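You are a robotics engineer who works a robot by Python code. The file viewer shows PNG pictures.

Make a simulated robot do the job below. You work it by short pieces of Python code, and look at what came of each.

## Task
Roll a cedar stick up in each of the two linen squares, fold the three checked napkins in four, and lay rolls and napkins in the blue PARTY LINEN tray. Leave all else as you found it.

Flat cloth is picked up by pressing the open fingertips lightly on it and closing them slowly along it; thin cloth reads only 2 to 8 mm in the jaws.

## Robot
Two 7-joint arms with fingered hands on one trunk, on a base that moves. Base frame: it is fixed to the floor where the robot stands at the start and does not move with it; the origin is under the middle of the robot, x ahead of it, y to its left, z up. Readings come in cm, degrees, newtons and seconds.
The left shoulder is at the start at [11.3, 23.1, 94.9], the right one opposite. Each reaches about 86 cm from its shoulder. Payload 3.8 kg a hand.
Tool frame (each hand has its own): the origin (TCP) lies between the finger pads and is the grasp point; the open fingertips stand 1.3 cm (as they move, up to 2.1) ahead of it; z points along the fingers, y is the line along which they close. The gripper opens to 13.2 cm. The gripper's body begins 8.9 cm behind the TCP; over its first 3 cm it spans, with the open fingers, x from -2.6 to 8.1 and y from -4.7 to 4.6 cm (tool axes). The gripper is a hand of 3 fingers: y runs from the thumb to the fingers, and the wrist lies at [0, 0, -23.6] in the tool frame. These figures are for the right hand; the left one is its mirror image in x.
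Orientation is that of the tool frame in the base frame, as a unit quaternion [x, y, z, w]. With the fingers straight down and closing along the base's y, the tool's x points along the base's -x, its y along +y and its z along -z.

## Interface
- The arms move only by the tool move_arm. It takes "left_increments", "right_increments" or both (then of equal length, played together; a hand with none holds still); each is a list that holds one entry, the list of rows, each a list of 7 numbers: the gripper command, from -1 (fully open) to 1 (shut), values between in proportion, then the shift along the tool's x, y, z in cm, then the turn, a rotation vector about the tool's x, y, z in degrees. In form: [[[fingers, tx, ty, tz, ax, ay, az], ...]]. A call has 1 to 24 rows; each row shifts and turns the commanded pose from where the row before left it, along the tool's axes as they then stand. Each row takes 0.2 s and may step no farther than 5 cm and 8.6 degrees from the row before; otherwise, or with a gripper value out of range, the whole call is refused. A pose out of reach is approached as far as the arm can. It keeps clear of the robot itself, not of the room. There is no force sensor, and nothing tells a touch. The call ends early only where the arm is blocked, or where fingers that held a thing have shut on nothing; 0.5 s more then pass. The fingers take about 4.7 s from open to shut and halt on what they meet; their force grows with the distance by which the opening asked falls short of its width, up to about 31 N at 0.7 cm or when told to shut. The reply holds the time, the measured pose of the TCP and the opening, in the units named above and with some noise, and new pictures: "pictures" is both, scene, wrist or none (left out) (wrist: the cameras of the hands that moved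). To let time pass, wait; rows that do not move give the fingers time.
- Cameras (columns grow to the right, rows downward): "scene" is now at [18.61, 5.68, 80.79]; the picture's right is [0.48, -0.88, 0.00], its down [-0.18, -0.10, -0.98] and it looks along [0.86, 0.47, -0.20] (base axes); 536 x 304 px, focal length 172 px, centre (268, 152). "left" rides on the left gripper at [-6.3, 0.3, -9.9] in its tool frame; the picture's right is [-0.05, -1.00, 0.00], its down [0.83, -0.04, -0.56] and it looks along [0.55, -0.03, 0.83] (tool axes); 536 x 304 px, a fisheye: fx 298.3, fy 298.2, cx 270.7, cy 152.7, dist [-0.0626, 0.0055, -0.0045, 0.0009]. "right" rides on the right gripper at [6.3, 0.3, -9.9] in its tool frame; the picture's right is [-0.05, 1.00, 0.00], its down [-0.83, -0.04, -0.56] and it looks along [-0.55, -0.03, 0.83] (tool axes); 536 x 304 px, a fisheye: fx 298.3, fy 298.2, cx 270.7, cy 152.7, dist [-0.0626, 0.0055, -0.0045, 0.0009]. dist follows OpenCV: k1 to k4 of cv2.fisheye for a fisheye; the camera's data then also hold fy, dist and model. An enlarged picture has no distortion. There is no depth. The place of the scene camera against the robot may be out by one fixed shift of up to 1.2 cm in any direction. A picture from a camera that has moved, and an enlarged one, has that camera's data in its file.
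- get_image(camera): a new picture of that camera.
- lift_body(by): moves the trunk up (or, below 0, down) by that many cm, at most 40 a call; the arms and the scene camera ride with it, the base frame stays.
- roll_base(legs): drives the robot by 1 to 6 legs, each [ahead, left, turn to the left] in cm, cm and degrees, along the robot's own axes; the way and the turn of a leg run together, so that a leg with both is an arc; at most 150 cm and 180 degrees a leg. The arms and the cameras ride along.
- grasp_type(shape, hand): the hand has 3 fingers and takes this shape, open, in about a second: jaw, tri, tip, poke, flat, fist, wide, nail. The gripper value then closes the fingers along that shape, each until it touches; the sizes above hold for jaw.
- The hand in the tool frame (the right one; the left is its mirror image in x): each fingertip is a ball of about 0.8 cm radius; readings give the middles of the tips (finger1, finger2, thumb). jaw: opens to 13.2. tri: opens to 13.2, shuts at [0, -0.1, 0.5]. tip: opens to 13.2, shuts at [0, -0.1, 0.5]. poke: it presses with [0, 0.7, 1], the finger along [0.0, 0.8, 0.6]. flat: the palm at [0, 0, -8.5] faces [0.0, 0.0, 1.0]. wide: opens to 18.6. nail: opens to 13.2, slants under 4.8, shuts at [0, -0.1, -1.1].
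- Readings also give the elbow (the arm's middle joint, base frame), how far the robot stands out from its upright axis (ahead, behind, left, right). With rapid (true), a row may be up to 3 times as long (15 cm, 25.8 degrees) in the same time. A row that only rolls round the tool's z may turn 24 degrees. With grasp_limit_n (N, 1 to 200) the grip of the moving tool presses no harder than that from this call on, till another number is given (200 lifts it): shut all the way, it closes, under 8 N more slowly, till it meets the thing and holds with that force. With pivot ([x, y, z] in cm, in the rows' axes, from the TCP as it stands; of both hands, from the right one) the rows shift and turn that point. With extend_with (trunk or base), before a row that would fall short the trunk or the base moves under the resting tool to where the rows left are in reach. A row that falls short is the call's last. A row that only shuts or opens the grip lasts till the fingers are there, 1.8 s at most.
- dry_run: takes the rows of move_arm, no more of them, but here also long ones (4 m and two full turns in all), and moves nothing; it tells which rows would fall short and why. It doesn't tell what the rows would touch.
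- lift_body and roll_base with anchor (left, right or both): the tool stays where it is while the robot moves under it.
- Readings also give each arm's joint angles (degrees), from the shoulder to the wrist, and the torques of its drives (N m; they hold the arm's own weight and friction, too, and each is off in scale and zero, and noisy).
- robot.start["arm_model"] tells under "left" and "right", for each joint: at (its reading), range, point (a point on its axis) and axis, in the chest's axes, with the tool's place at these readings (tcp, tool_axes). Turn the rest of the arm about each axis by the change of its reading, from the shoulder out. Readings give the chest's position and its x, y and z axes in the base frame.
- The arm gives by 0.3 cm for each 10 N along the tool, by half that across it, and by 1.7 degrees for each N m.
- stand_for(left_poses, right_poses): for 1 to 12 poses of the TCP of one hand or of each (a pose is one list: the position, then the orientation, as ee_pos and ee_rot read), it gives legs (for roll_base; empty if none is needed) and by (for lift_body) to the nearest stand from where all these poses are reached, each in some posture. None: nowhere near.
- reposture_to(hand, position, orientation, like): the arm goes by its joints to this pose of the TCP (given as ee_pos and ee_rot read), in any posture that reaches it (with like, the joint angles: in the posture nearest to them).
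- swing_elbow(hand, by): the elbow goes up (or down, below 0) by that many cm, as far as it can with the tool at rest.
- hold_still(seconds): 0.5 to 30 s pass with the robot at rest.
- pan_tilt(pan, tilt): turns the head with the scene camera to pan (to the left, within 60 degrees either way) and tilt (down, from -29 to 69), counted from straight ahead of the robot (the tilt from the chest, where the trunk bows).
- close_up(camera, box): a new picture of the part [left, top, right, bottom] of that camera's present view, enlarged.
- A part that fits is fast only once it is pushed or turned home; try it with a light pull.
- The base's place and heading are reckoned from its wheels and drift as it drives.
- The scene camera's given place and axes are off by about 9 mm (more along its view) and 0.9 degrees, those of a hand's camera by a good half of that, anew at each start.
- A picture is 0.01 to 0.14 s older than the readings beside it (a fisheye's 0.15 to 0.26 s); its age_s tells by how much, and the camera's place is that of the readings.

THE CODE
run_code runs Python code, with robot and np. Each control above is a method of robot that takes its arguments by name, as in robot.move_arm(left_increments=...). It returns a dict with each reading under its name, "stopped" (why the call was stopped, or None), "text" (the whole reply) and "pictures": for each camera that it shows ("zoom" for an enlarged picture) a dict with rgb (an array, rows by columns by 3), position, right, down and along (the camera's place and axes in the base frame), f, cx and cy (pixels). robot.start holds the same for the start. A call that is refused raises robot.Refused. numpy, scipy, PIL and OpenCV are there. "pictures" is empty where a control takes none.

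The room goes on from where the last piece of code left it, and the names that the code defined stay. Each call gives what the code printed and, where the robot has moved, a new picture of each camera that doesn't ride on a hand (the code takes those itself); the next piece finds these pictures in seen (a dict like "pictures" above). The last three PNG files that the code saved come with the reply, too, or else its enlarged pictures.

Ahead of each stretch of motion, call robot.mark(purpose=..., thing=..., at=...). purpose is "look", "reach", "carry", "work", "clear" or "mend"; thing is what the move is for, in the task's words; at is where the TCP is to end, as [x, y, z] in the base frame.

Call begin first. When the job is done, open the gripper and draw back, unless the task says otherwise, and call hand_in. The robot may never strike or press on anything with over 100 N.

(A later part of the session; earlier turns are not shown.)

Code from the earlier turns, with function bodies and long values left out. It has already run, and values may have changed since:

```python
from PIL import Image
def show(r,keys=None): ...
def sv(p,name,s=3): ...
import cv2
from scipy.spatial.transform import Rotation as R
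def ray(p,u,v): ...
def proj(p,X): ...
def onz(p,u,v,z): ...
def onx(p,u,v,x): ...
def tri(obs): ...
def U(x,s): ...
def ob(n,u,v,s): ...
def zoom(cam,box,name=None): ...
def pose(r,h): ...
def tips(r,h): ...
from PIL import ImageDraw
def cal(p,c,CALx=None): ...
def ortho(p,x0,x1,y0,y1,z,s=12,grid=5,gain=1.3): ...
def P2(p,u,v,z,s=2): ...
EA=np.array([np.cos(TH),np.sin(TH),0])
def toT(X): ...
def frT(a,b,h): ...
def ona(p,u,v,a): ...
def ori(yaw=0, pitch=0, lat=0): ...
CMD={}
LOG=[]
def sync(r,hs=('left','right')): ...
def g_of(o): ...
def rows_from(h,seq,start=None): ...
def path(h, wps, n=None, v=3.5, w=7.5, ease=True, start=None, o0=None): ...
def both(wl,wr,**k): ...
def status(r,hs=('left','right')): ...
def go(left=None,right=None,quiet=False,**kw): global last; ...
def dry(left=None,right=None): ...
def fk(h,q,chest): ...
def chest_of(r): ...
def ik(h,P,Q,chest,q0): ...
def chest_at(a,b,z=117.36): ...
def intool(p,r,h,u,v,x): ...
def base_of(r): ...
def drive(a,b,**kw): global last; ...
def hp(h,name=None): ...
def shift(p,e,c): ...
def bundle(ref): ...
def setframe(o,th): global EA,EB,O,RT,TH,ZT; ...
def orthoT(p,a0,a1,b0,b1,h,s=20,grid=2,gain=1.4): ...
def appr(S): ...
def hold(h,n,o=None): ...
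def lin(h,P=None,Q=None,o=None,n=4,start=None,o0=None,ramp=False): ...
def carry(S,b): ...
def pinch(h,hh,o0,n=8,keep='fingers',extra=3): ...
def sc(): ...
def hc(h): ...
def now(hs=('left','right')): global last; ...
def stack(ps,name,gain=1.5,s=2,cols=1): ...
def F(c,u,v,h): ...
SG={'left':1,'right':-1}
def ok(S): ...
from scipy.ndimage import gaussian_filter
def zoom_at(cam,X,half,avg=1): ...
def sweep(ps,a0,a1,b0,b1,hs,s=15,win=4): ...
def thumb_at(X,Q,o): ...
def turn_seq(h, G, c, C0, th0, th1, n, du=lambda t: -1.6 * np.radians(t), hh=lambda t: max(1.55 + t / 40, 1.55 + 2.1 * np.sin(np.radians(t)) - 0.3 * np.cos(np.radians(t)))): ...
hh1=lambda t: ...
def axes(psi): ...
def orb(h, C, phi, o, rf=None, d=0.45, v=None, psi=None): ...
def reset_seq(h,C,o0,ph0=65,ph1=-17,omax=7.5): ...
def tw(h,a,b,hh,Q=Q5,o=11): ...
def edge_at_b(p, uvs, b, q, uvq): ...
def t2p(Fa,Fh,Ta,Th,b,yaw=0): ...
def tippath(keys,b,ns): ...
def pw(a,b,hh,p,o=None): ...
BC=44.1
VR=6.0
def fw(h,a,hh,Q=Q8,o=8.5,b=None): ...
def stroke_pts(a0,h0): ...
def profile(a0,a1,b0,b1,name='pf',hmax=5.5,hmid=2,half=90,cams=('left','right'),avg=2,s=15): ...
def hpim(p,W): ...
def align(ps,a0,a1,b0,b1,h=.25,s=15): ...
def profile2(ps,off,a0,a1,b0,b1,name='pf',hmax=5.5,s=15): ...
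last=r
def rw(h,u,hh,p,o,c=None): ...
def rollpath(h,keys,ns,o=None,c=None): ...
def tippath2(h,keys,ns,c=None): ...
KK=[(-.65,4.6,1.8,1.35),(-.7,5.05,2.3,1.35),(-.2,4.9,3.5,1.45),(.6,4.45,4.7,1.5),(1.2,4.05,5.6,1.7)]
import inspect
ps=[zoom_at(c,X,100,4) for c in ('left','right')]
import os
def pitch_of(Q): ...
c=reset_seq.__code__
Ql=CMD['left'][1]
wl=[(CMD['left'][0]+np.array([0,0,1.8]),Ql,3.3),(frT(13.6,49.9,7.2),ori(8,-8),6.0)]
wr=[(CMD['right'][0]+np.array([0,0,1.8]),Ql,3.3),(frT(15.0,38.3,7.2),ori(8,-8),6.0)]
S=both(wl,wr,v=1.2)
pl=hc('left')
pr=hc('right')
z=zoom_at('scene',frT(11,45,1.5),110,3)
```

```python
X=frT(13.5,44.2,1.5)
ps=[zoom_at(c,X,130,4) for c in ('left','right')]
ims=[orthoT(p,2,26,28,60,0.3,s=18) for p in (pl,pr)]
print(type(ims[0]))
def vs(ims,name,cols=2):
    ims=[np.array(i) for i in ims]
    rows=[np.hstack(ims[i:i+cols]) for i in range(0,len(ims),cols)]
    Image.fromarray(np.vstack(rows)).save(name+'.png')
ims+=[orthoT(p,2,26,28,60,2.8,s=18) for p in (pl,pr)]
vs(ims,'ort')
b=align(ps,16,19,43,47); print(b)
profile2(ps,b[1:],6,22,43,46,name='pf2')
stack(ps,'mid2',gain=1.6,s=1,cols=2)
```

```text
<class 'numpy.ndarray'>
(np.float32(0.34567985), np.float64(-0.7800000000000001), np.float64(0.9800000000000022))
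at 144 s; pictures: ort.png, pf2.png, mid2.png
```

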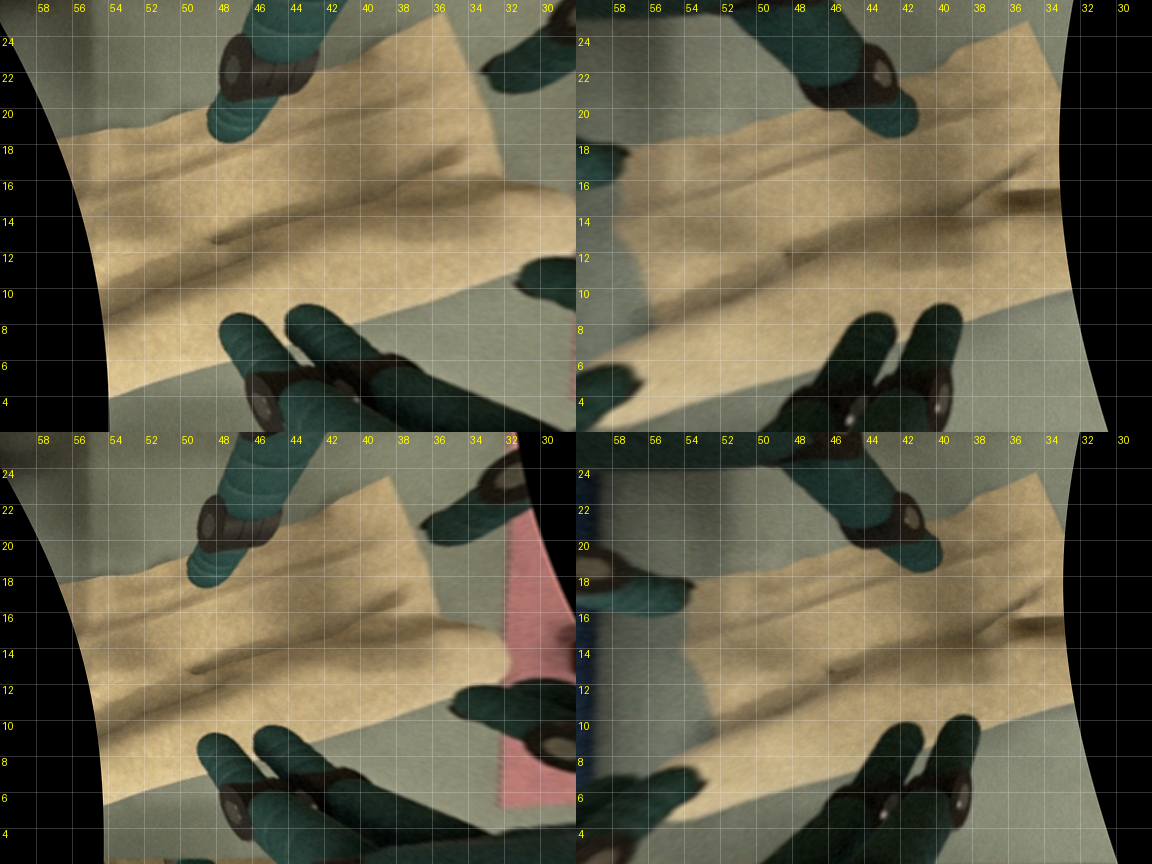

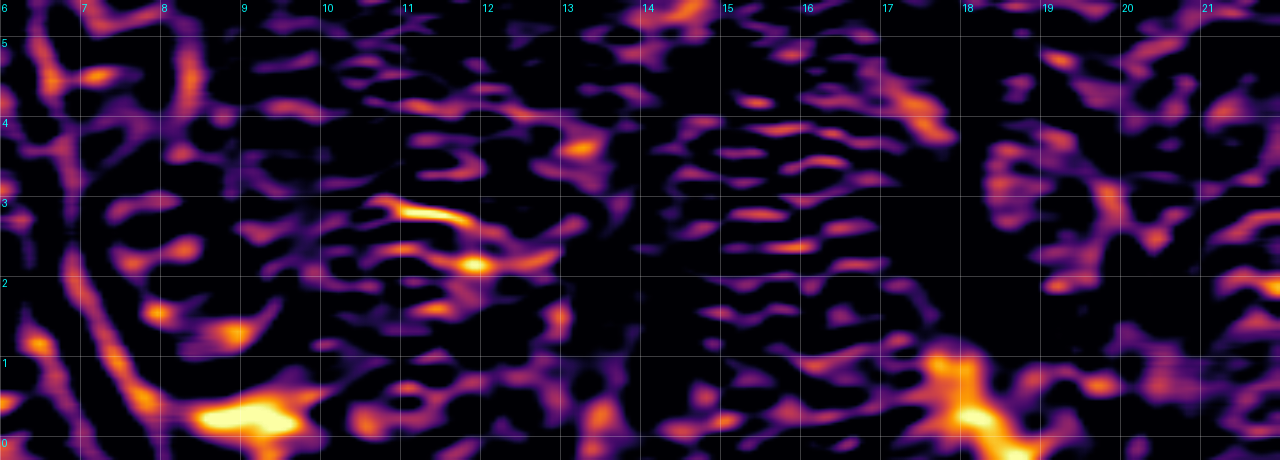

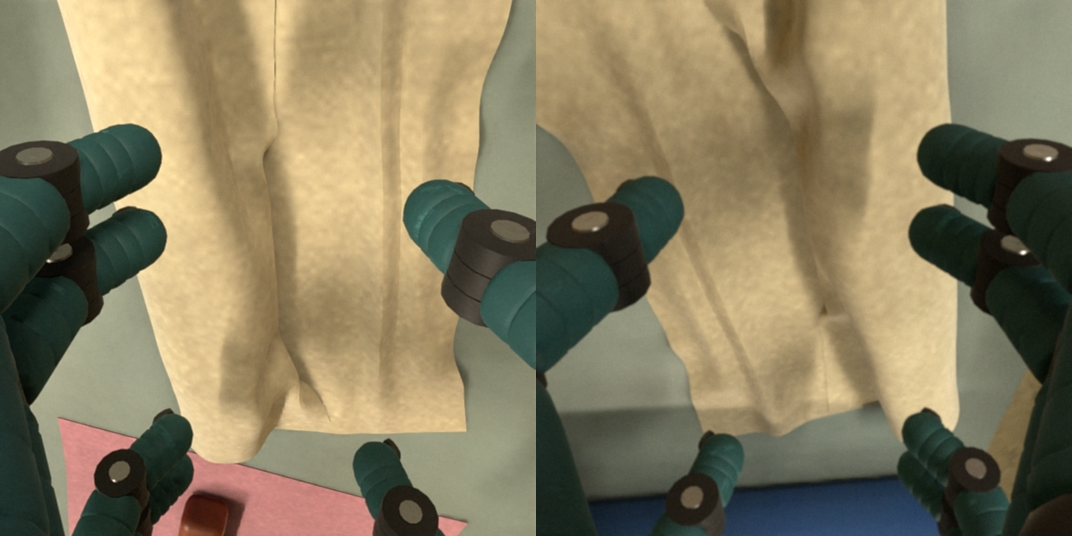

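```python
X=frT(12.6,47,1.2)
pz=[zoom_at(c,X,55,6) for c in ('left','right')]
X=frT(15,38,1.2)
pz2=[zoom_at(c,X,55,6) for c in ('left','right')]
stack(pz+pz2,'cave',gain=1.6,s=1.4 if False else 1,cols=2)
im=Image.open('cave.png'); im=im.resize((int(im.width*1.4),int(im.height*1.4)),Image.LANCZOS); im.save('cave.png'); print(im.size,pz[0]['rgb'].shape)
print(toT(pz[0]['position']),toT(pz[1]['position']))
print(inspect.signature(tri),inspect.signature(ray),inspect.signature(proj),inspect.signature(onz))
```

```text
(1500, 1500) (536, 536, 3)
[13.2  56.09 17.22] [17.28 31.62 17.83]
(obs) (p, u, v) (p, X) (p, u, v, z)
at 144 s; pictures: cave.png
```

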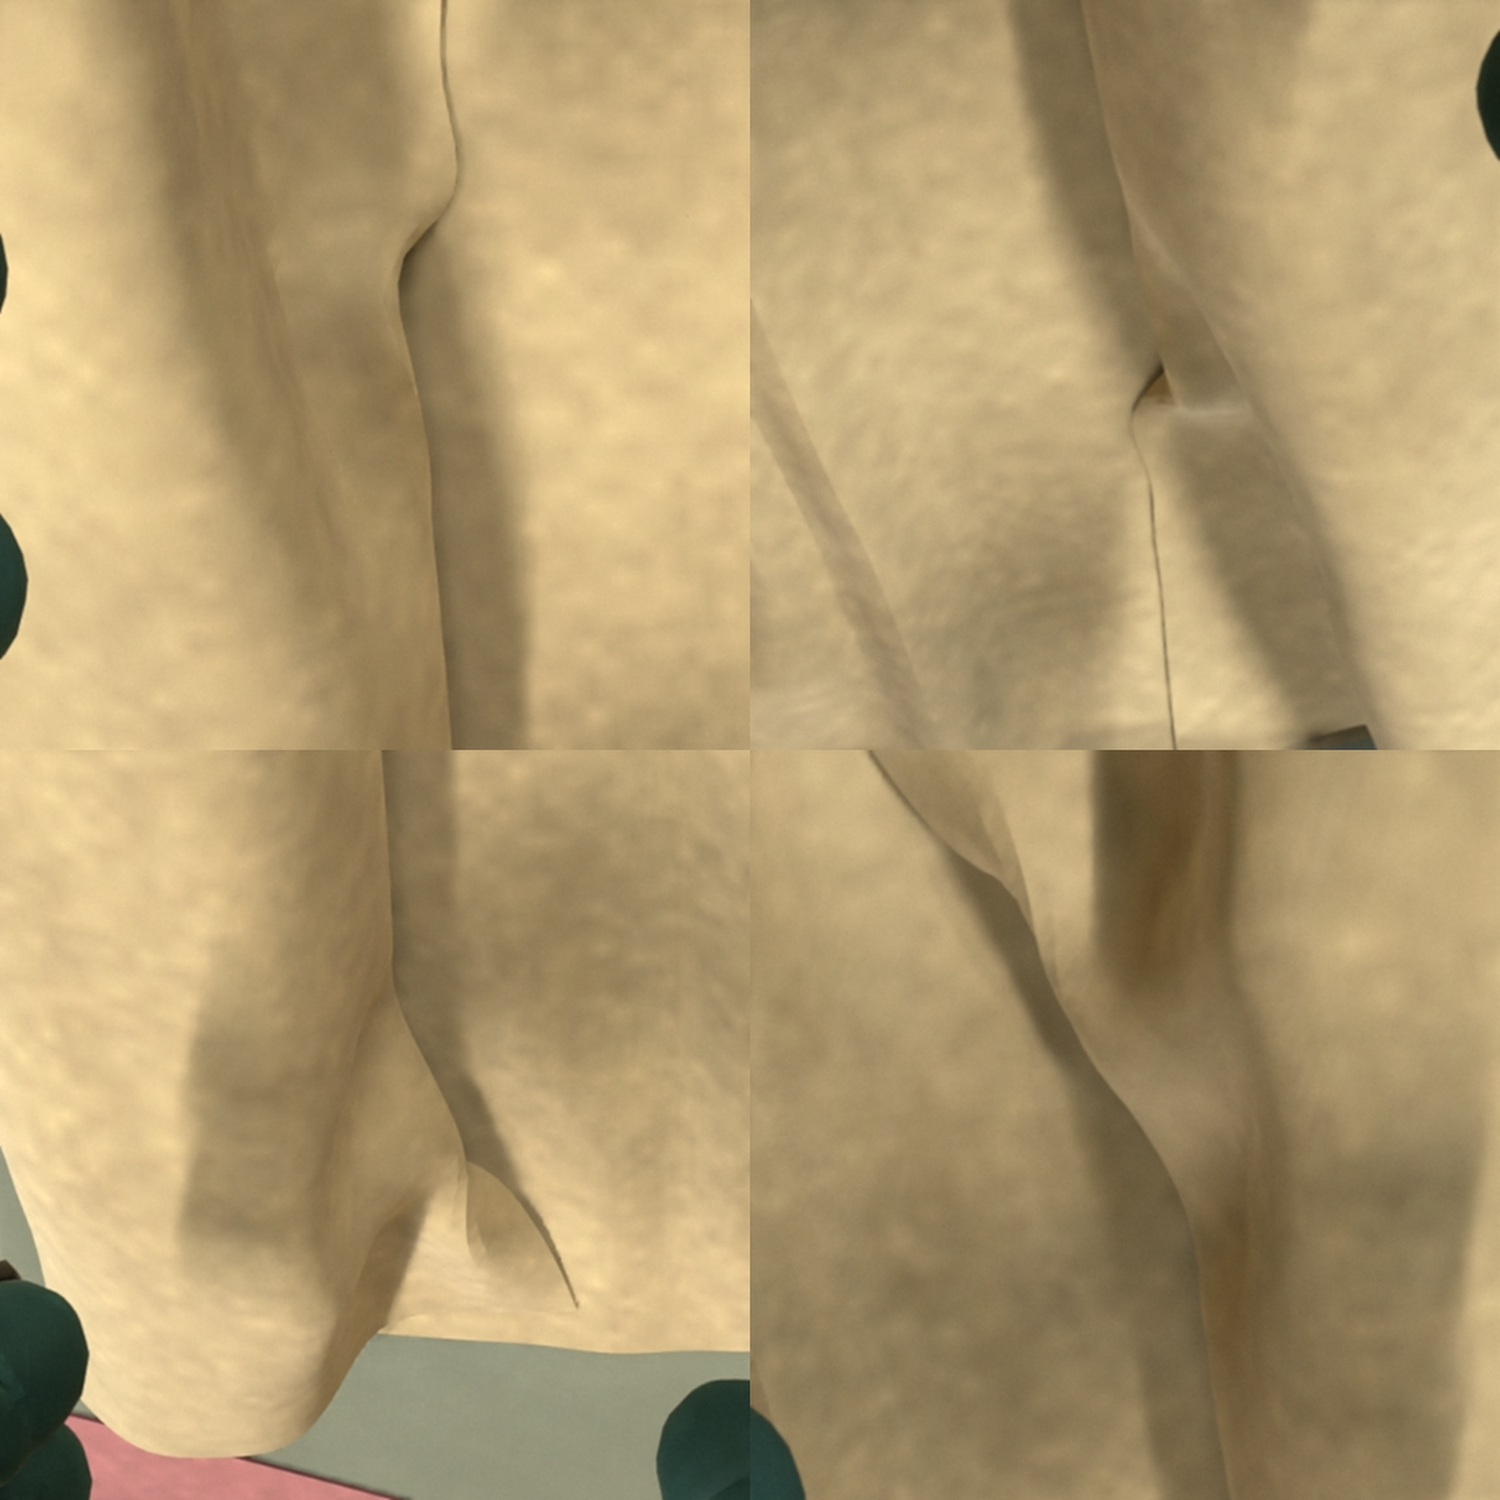

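```python
def fpose(h,c,u,hh,p=-8,o=8.5,Vv=5.9):
    Q=ori(c[2],p)
    X=F(c,u+(0.1 if h=='left' else 0.0),SG[h]*Vv,hh)
    return (X-Q.apply([0,o/2+0.82,0.5]),Q,o)
def stroke_keys(S=2.95,d0=0.6,press=0.12,base=0.15,half=1.4,thmax=72):
    ks=[]
    for th in np.linspace(0,thmax,7):
        t=np.radians(th); d=d0+0.8*t; L=S+0.8-press
        ks.append((half-d*np.cos(t)+L*np.sin(t), base+d*np.sin(t)+L*np.cos(t), -8+6*th/thmax))
    return ks
c=(10.1,43.9,16.5)
ks=stroke_keys(); print(np.round(ks,2))
robot.mark(purpose='work',thing='beige linen roll',at=list(F(c,ks[0][0]+5,0,3.7)))
W={h:[fpose(h,c,ks[0][0],5.6),fpose(h,c,ks[0][0],ks[0][1])] for h in SG}
S=both(W['left'],W['right'],v=1.0)
print(len(S['left'])); ok(S)
r=go(**S)
pl=hc('left'); pr=hc('right')
stack([pl,pr],'hands',gain=1.4,s=2)
```

```text
[[ 0.8   3.78 -8.  ]
 [ 1.4   3.86 -7.  ]
 [ 2.02  3.85 -6.  ]
 [ 2.64  3.73 -5.  ]
 [ 3.25  3.52 -4.  ]
 [ 3.82  3.21 -3.  ]
 [ 4.36  2.8  -2.  ]]
9
left T [14.14 51.34  3.74] err [-0.03  0.09  0.14] rot err 0.3 gap 8.28 q [83.2, 42.1, -79.4, 98.8, 87.7, -81.4, -90.0] 
   tips [[-1.24, 4.97, 0.48], [1.2, 5.06, 0.5], [-0.07, -5.11, 0.36]] tipH [4.   3.89 2.69] tq [14.23, 2.12, 4.97, 1.06, -0.07, -0.05, 0.1]
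right T [17.58 39.92  3.97] err [0.15 0.01 0.37] rot err 0.5 gap 8.18 q [89.6, 33.8, -84.4, 85.5, 93.2, -78.9, -127.7] 
   tips [[1.26, 5.03, 0.43], [-1.22, 5.12, 0.52], [-0.03, -5.13, 0.39]] tipH [4.2  4.22 2.86] tq [12.36, 2.53, 3.69, 0.0, 0.02, 0.35, 0.09]
t 145.6 stopped None chest [7.65, 8.1, 117.29]
at 146 s; pictures: scene, hands.png
```

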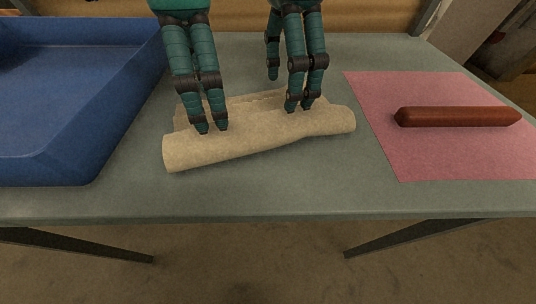

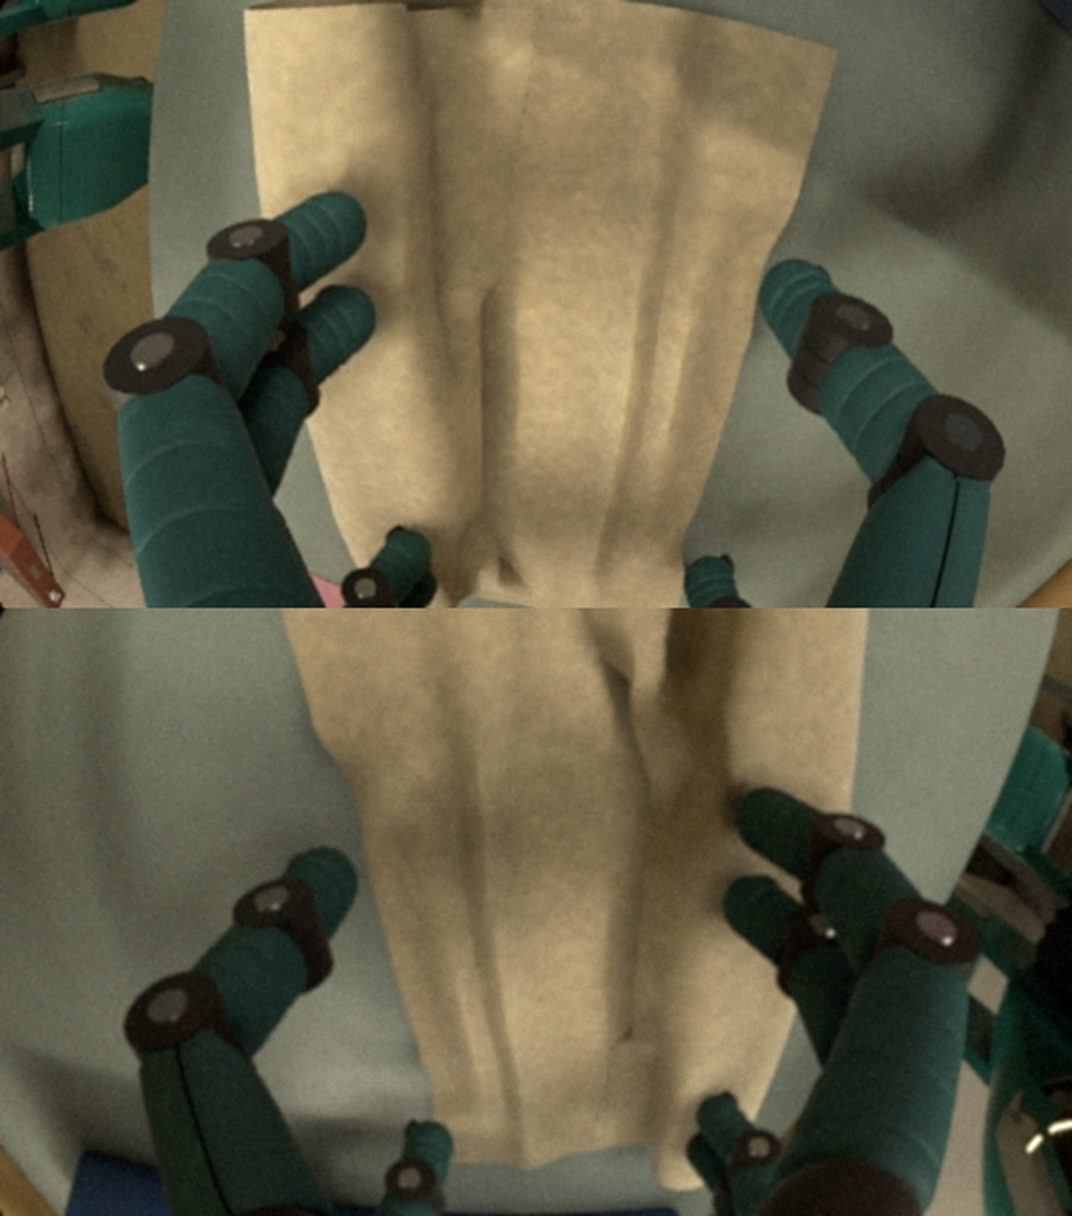

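```python
DH={'left':0.0,'right':0.25}
W={h:[fpose(h,c,k[0],k[1]+DH[h],k[2]) for k in ks[1:]] for h in SG}
S=both(W['left'],W['right'],v=0.55)
print(len(S['left'])); ok(S)
r=go(**S)
pl=hc('left'); pr=hc('right')
stack([pl,pr],'hands',gain=1.4,s=2)
```

```text
9
left T [17.53 52.35  3.08] err [-0.04  0.09 -0.05] rot err 0.4 gap 8.48 q [82.9, 43.0, -79.9, 97.2, 82.3, -78.6, -91.6] 
   tips [[-1.19, 5.12, 0.46], [1.15, 5.0, 0.57], [-0.07, -5.11, 0.36]] tipH [2.84 2.7  2.52] tq [16.08, 2.78, 6.0, 1.31, -0.03, -0.18, 0.11]
right T [20.85 40.9   3.34] err [ 0.03 -0.02 -0.04] rot err 0.2 gap 8.36 q [90.7, 31.7, -86.0, 82.4, 88.5, -75.2, -127.5] 
   tips [[1.22, 5.0, 0.46], [-1.19, 5.01, 0.5], [-0.03, -5.13, 0.39]] tipH [3.03 3.02 2.78] tq [17.28, 4.59, 6.11, -0.02, 0.08, -0.02, 0.07]
t 148.3 stopped None chest [7.68, 8.09, 117.3]
at 148 s; pictures: scene, hands.png
```

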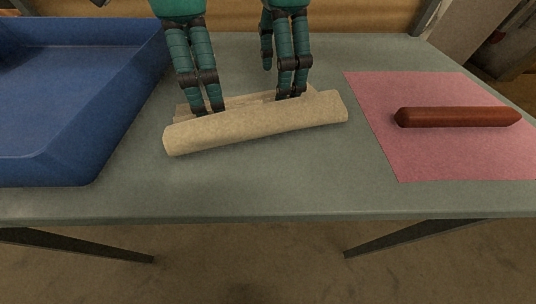

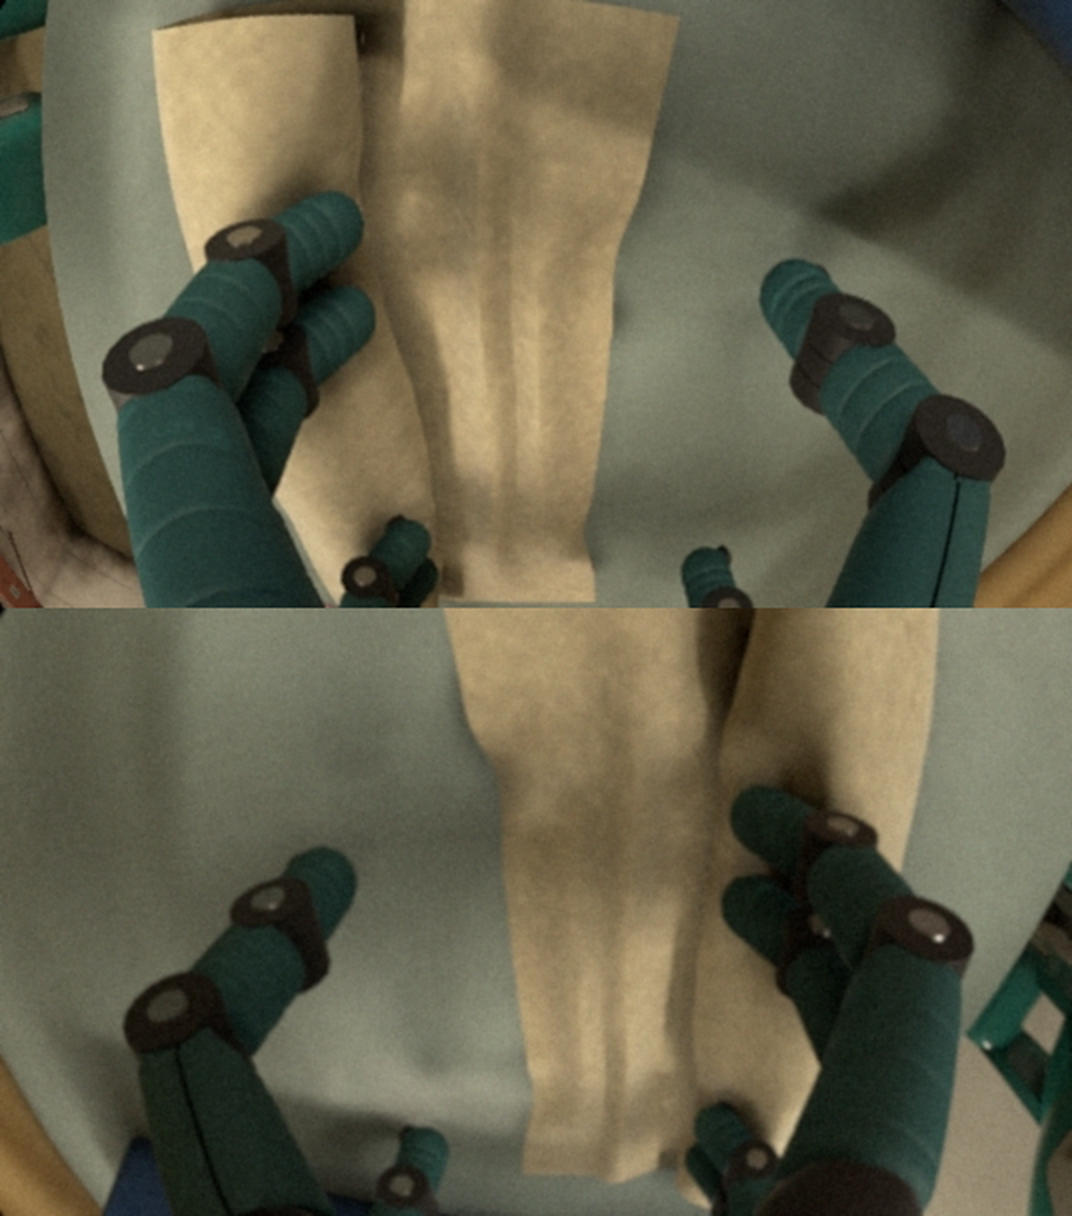

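```python
c2=(c[0]+2.9*np.cos(np.radians(c[2])),c[1]+2.9*np.sin(np.radians(c[2])),c[2]); print(c2)
pz=[zoom_at('left',F(c2,2,10.5,1),60,4),zoom_at('left',F(c2,2,-3,1),70,4),zoom_at('right',F(c2,2,-8.5,1),60,4),zoom_at('right',F(c2,2,4,1),70,4)]
stack(pz,'val',gain=1.7,s=1,cols=2)
z=zoom_at('scene',frT(13,45,1.5),110,3)
stack([z],'zs',gain=1.5,s=2)
```

```text
(np.float64(12.880577231117758), np.float64(44.723644499641374), 16.5)
at 148 s; pictures: val.png, zs.png
```

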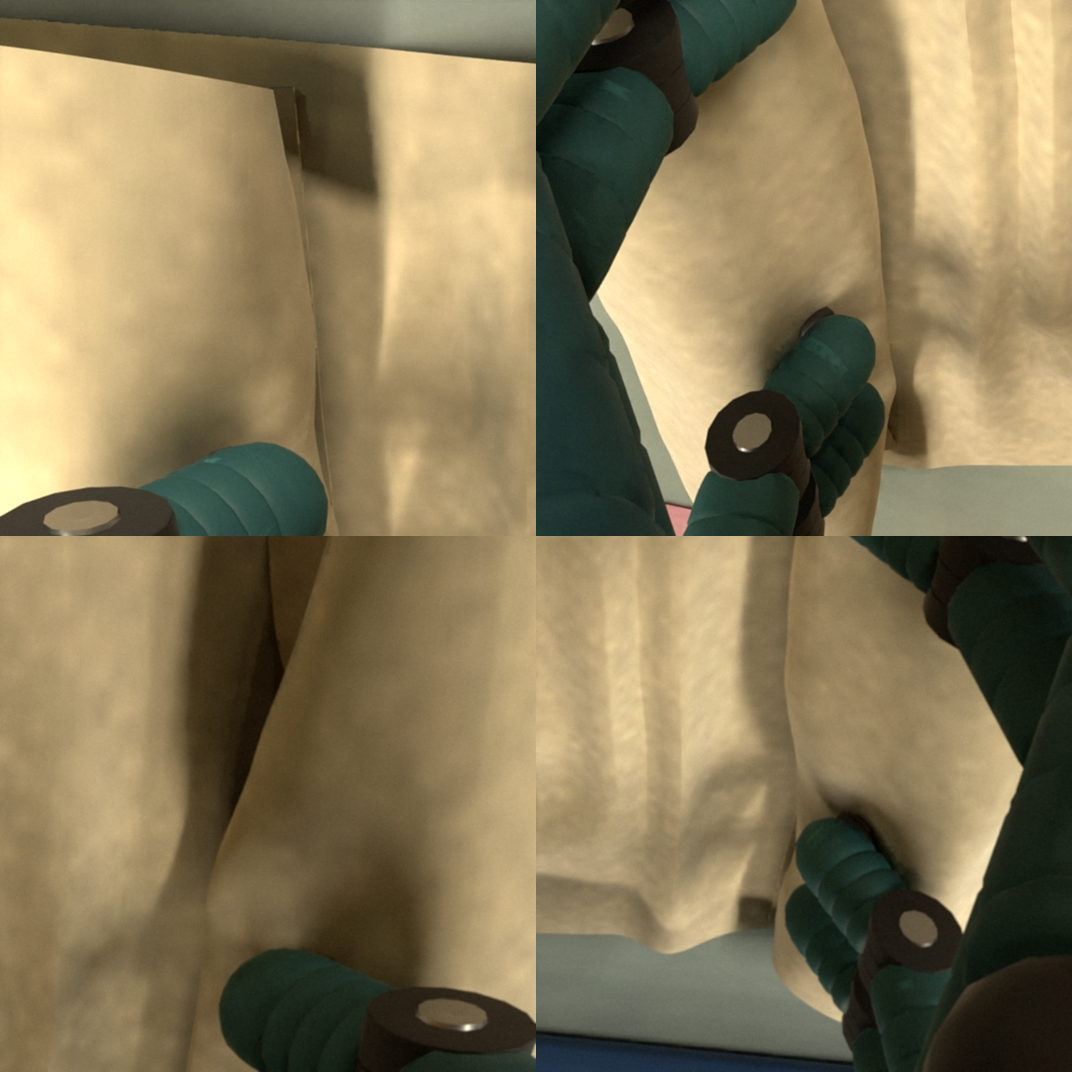

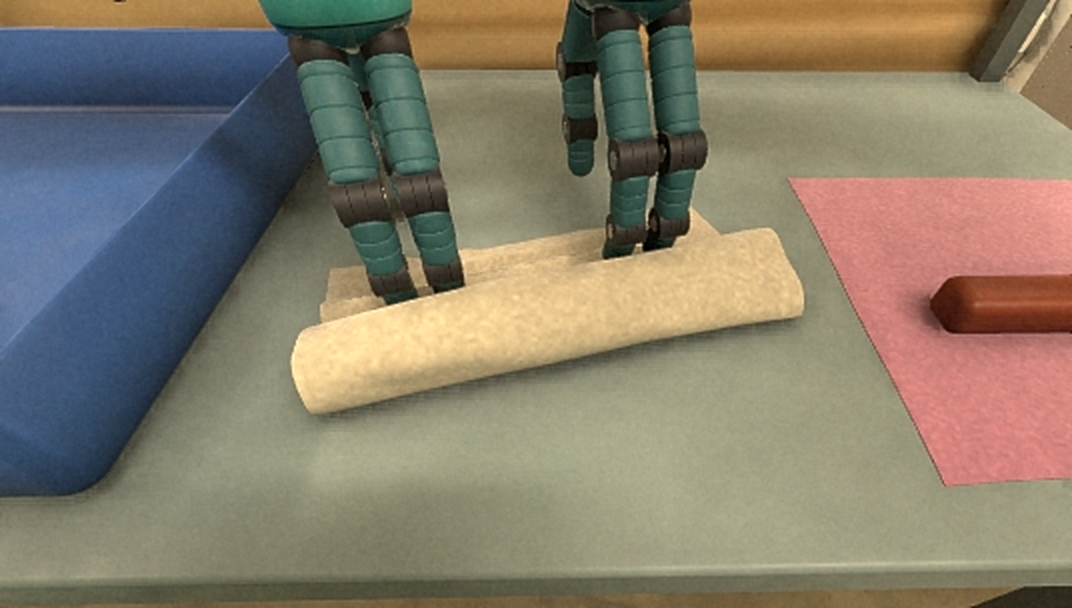

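```python
robot.mark(purpose='work',thing='beige linen roll',at=list(F(c2,0.8+5,0,5.6)))
k=ks[-1]
W={h:[fpose(h,c,k[0]+0.5,k[1]+DH[h]+1.0,-3),fpose(h,c,k[0]+0.3,5.2,-6),fpose(h,c2,0.8,5.7,-8)] for h in SG}
S=both(W['left'],W['right'],v=1.0)
print(len(S['left'])); ok(S)
r=go(**S)
pl=hc('left'); pr=hc('right')
def orthoR(p,c,u0,u1,v0,v1,h,s=22,gain=1.5):
    us=np.arange(u1,u0,-1/s); vs_=np.arange(v1,v0,-1/s)
    U_,V_=np.meshgrid(us,vs_,indexing='ij')
    o=F(c,0,0,h); eu=F(c,1,0,h)-o; ev=F(c,0,1,h)-o
    Xs=o+U_[...,None]*eu+V_[...,None]*ev
    uv=np.array(proj(p,Xs.reshape(-1,3)))
    if uv.shape[0]==2: uv=uv.T
    uv=uv.reshape(len(us),len(vs_),2).astype(np.float32)
    im=cv2.remap(np.clip(p['rgb'].astype(float)*gain,0,255).astype(np.uint8),uv[...,0],uv[...,1],cv2.INTER_CUBIC)
    I=Image.fromarray(im); d=ImageDraw.Draw(I,'RGBA')
    for u in range(int(np.ceil(u0/2))*2,int(u1)+1,2):
        y=(u1-u)*s; d.line([(0,y),(I.width,y)],fill=(255,255,255,110 if u==0 else 45)); d.text((2,y),str(u),fill=(255,255,0))
    for v in range(int(np.ceil(v0/2))*2,int(v1)+1,2):
        x=(v1-v)*s; d.line([(x,0),(x,I.height)],fill=(255,255,255,110 if v==0 else 45)); d.text((x+2,2),str(v),fill=(255,255,0))
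    return np.array(I)
ps_=sc()
vs([orthoR(p,c2,-6,12,-15,15,hh) for hh in (0.3,3.0) for p in (pl,pr)],'ort')
stack([pl,pr],'hands',gain=1.4,s=2)
```

```text
6
left T [16.92 52.2   5.5 ] err [-0.03  0.12 -0.02] rot err 0.1 gap 8.48 q [85.6, 42.9, -78.9, 94.5, 90.5, -82.3, -94.8] 
   tips [[-1.19, 5.12, 0.46], [1.15, 5.0, 0.57], [-0.07, -5.11, 0.36]] tipH [5.77 5.56 4.46] tq [16.45, 3.73, 6.37, 1.12, -0.02, -0.22, 0.13]
right T [20.28 40.77  5.46] err [ 0.07  0.03 -0.06] rot err 0.4 gap 8.36 q [91.7, 31.6, -83.4, 79.1, 94.8, -80.4, -131.7] 
   tips [[1.22, 5.0, 0.46], [-1.19, 5.01, 0.5], [-0.03, -5.13, 0.39]] tipH [5.6  5.66 4.41] tq [16.89, 4.81, 6.01, -0.36, 0.03, -0.03, 0.06]
t 149.8 stopped None chest [7.75, 8.08, 117.27]
at 150 s; pictures: scene, ort.png, hands.png
```

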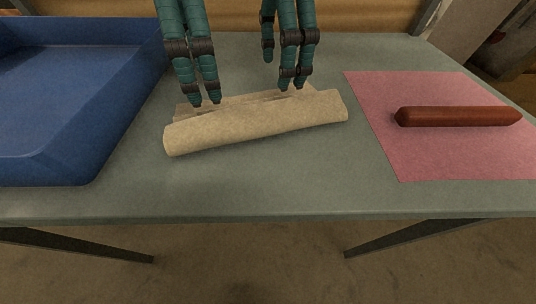

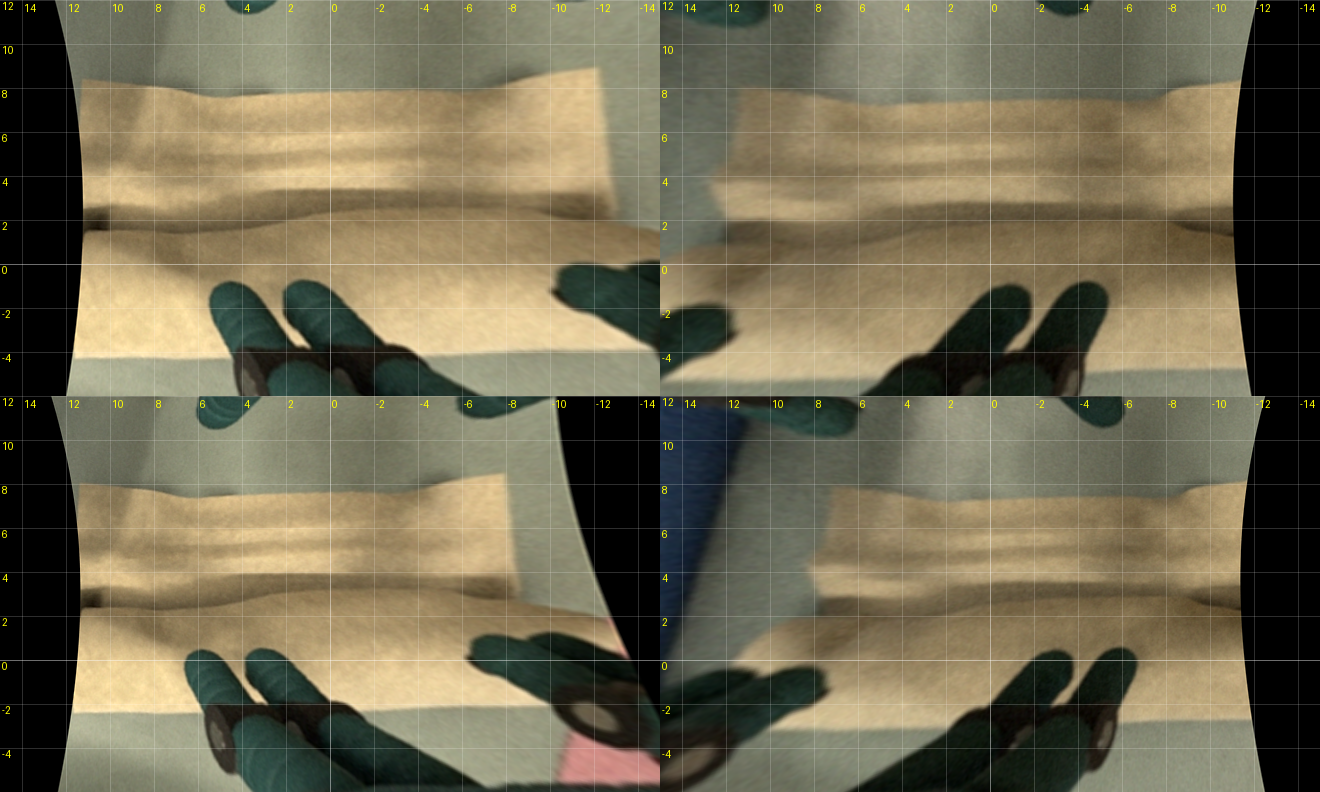

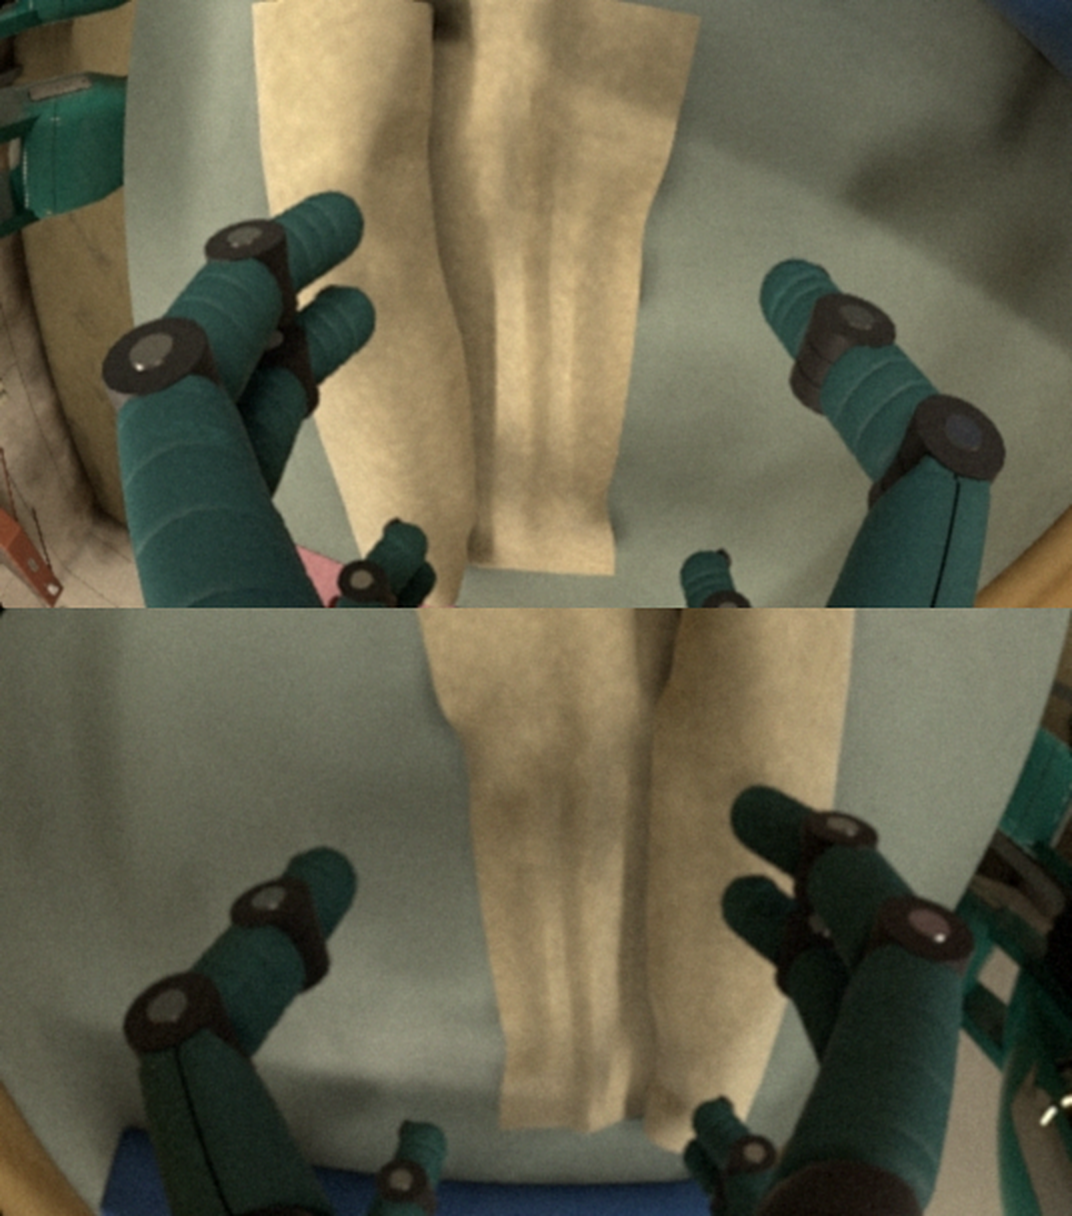

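```python
def ogray(p,c,u0,u1,v0,v1,h,s=20,off=(0,0)):
    us=np.arange(u0,u1,1/s); vs_=np.arange(v0,v1,1/s)
    U_,V_=np.meshgrid(us,vs_,indexing='ij')
    o=F(c,0,0,h); eu=F(c,1,0,h)-o; ev=F(c,0,1,h)-o
    Xs=o+(U_[...,None]+off[0])*eu+(V_[...,None]+off[1])*ev
    uv=np.array(proj(p,Xs.reshape(-1,3)))
    if uv.shape[0]==2: uv=uv.T
    uv=uv.reshape(len(us),len(vs_),2).astype(np.float32)
    g=np.log(p['rgb'].astype(np.float32).mean(2)+5)
    return cv2.remap(g,uv[...,0],uv[...,1],cv2.INTER_LINEAR,borderMode=cv2.BORDER_REPLICATE)
def hpv(g,s1=1.5,s2=7):
    a=gaussian_filter(g,(s1,s1))-gaussian_filter(g,(s1,s2))
    return a
def alignR(ps,c,u0,u1,v0,v1,h=0.3,s=20,m=1.6):
    A=hpv(ogray(ps[0],c,u0,u1,v0,v1,h,s)); B=hpv(ogray(ps[1],c,u0-m,u1+m,v0-m,v1+m,h,s))
    M=cv2.matchTemplate(B,A,cv2.TM_CCOEFF_NORMED); i,j=np.unravel_index(M.argmax(),M.shape)
    return float(M.max()),(i/s-m,j/s-m)
def profR(ps,off,c,u0,u1,v0,v1,name='pf',h0=-0.4,h1=5.5,s=20,su=0.2):
    hs_=np.arange(h0,h1,0.04); out=[]
    for hh in hs_:
        A=hpv(ogray(ps[0],c,u0,u1,v0,v1,hh,s)); B=hpv(ogray(ps[1],c,u0,u1,v0,v1,hh,s,off))
        A=np.clip(A,-.03,.03);B=np.clip(B,-.03,.03)
        n=gaussian_filter((A*B).mean(1),su*s)/np.sqrt(gaussian_filter((A*A).mean(1),su*s)*gaussian_filter((B*B).mean(1),su*s)+1e-12)
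        out.append(n)
    M=np.clip(np.array(out)[::-1],0,0.8)/0.8
    im=cv2.applyColorMap((M**1.5*255).astype(np.uint8),cv2.COLORMAP_INFERNO)[...,::-1]
    k=70; I=Image.fromarray(im).resize((int((u1-u0)*k),int((h1-h0)*k))); d=ImageDraw.Draw(I,'RGBA')
    for u in range(int(np.ceil(u0)),int(u1)+1): d.line([((u-u0)*k,0),((u-u0)*k,I.height)],fill=(255,255,255,60)); d.text(((u-u0)*k+2,2),str(u),fill=(0,255,255))
    for q_ in range(int(np.ceil(h0)),int(h1)+1): d.line([(0,(h1-q_)*k),(I.width,(h1-q_)*k)],fill=(255,255,255,60)); d.text((2,(h1-q_)*k),str(q_),fill=(0,255,255))
    if name: I.save(name+'.png')
    return np.array(I)
X=F(c2,2.5,0,1.5)
ps=[zoom_at(cm,X,105,6) for cm in ('left','right')]
sco,off=alignR(ps,c2,4,7,-2.5,2.5,0.4); print(sco,off)
profR(ps,off,c2,-4,9,-2,2,name='pf3')
stack(ps,'mid3',gain=1.6,s=1,cols=2)
```

```text
0.29789677262306213 (np.float64(-0.5), np.float64(0.7999999999999998))
at 150 s; pictures: pf3.png, mid3.png
```

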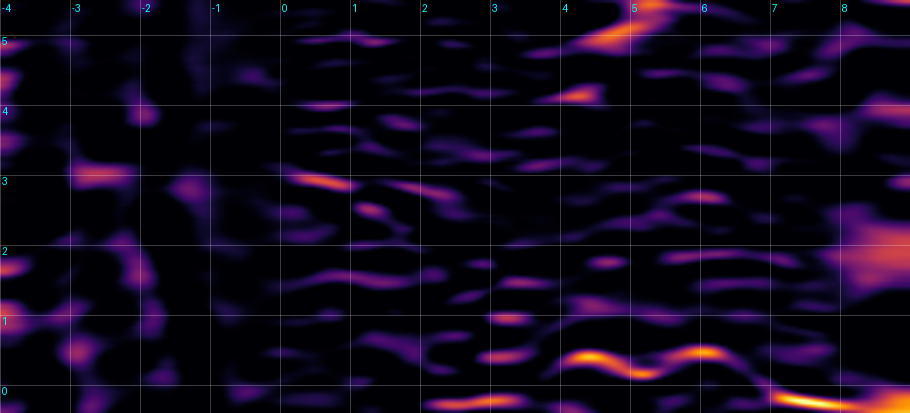

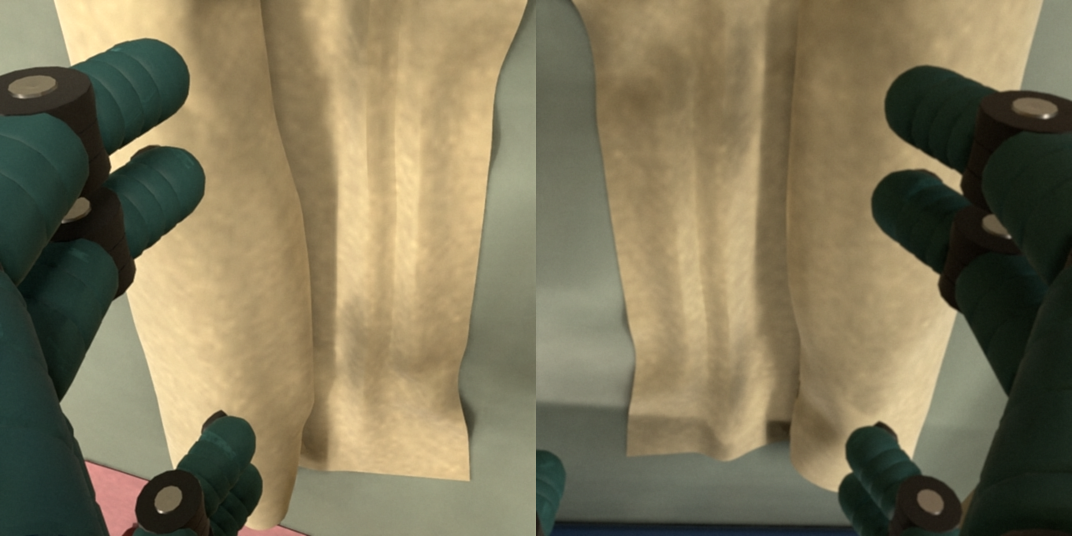

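```python
def shiftc(c,u,v=0,dy=0):
    X=toT(F(c,u,v,0)); return (float(X[0]),float(X[1]),c[2]+dy)
c3=shiftc(c2,-0.75)
ks=stroke_keys(S=3.05,d0=0.6,press=0.12,base=0.2,half=1.4,thmax=72)
robot.mark(purpose='work',thing='beige linen roll',at=list(F(c3,ks[-1][0]+5,0,3.2)))
W={h:[fpose(h,c3,ks[0][0],4.9+DH[h]),fpose(h,c3,ks[0][0],ks[0][1]+DH[h])] for h in SG}
S=both(W['left'],W['right'],v=0.8)
r=go(**S)
e={h:(pose(r,h)[0]-CMD[h][0])[2] for h in SG}; print(e)
if all(0.02<x<0.45 for x in e.values()):
    DD={h:DH[h]+np.clip(e[h]-0.15,-0.15,0.3) for h in SG}
    W={h:[fpose(h,c3,k[0],k[1]+DD[h],k[2]) for k in ks[1:]] for h in SG}
    S=both(W['left'],W['right'],v=0.6)
    r=go(**S)
pl=hc('left'); pr=hc('right')
stack([pl,pr],'hands',gain=1.4,s=2)
```

```text
left T [16.2  51.96  3.62] err [-0.03  0.1  -0.13] rot err 0.1 gap 8.48 q [83.9, 42.0, -79.8, 94.9, 88.6, -80.8, -93.8] 
   tips [[-1.19, 5.12, 0.46], [1.15, 5.0, 0.57], [-0.07, -5.11, 0.36]] tipH [3.89 3.68 2.58] tq [16.34, 2.87, 6.06, 1.08, 0.06, -0.2, 0.12]
right T [19.57 40.51  4.  ] err [ 0.08 -0.01  0.  ] rot err 0.3 gap 8.36 q [90.2, 31.8, -84.0, 80.5, 93.4, -79.1, -130.7] 
   tips [[1.22, 5.0, 0.46], [-1.19, 5.01, 0.5], [-0.03, -5.13, 0.39]] tipH [4.14 4.2  2.95] tq [16.45, 4.02, 5.97, -0.31, 0.08, -0.1, 0.06]
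t 151.3 stopped None chest [7.74, 8.09, 117.27]
{'left': np.float64(-0.12858352145076424), 'right': np.float64(0.0014164785492312149)}
at 151 s; pictures: scene, hands.png
```

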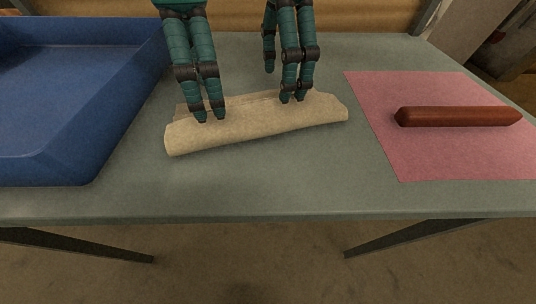

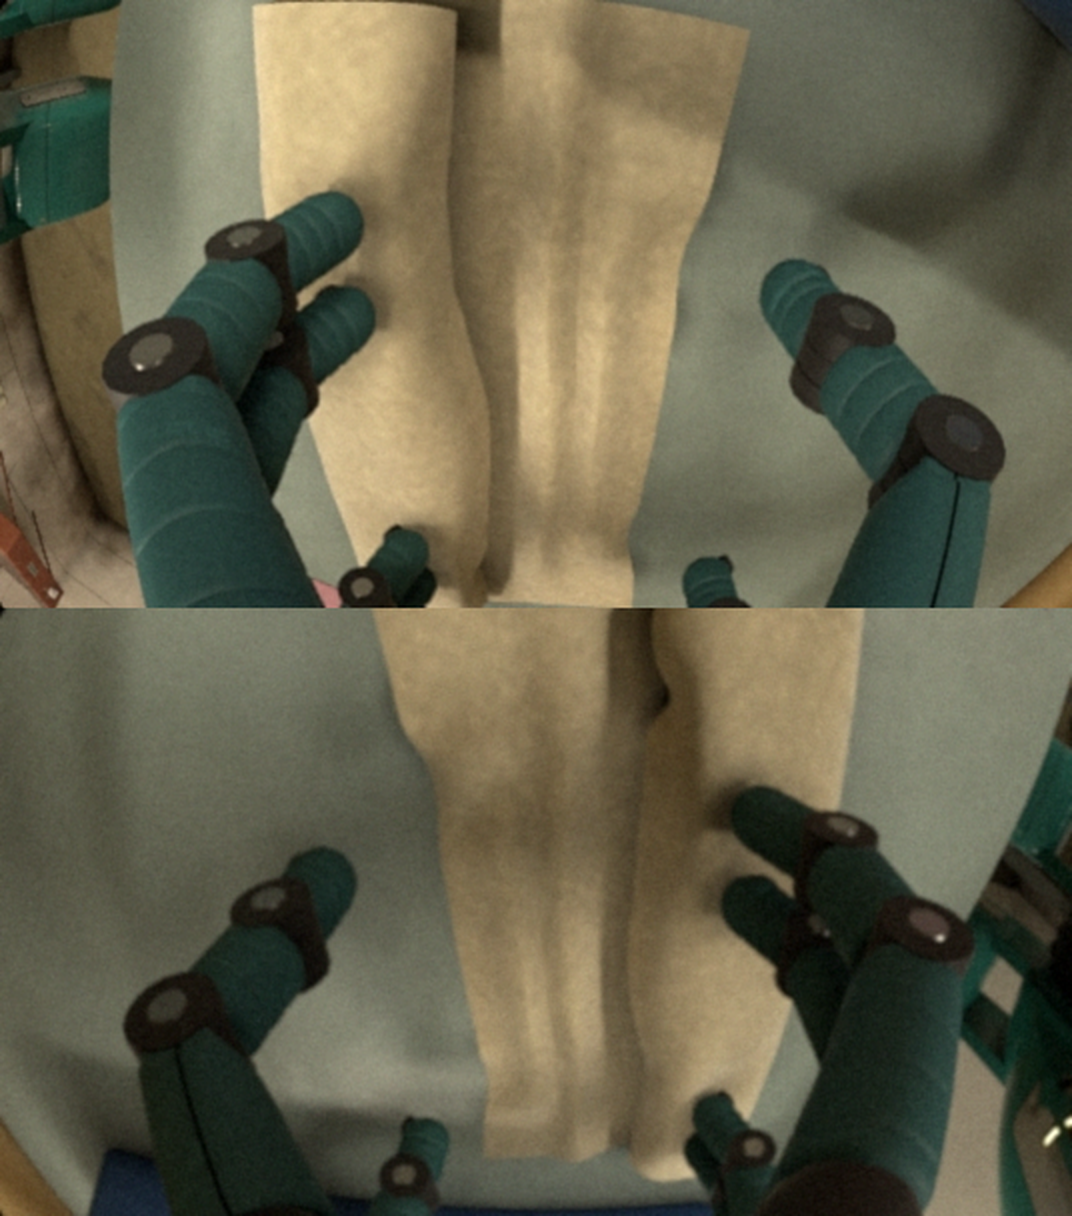

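```python
W={h:[fpose(h,c3,ks[0][0],ks[0][1]+DH[h]-0.45)] for h in SG}
S={h:lin(h,*W[h][0],n=2) for h in SG}
r=go(**S)
pz=[zoom_at('left',F(c3,1,6,3),80,4),zoom_at('left',F(c3,1,-6,3),50,4),zoom_at('right',F(c3,1,-6,3),80,4),zoom_at('right',F(c3,1,6,3),50,4)]
stack(pz,'val',gain=1.7,s=1,cols=2)
z=zoom_at('scene',frT(13,45,1.5),110,3)
stack([z],'zs',gain=1.5,s=2)
```

```text
left T [16.25 51.94  3.37] err [0.02 0.08 0.07] rot err 0.4 gap 8.48 q [83.6, 41.8, -79.8, 94.3, 88.7, -80.7, -94.3] 
   tips [[-1.19, 5.12, 0.46], [1.2, 5.17, 0.52], [-0.07, -5.11, 0.36]] tipH [3.66 3.53 2.31] tq [15.1, 2.71, 5.35, 0.89, -0.16, -0.17, 0.06]
right T [19.54 40.54  3.71] err [0.05 0.02 0.16] rot err 0.3 gap 8.46 q [89.9, 31.2, -84.0, 79.5, 93.6, -79.4, -131.2] 
   tips [[1.12, 5.02, 0.57], [-1.19, 5.01, 0.5], [-0.03, -5.13, 0.39]] tipH [3.8  3.95 2.62] tq [14.39, 3.01, 4.38, -0.46, 0.07, 0.12, 0.05]
t 152.2 stopped None chest [7.7, 8.09, 117.28]
at 152 s; pictures: scene, val.png, zs.png
```

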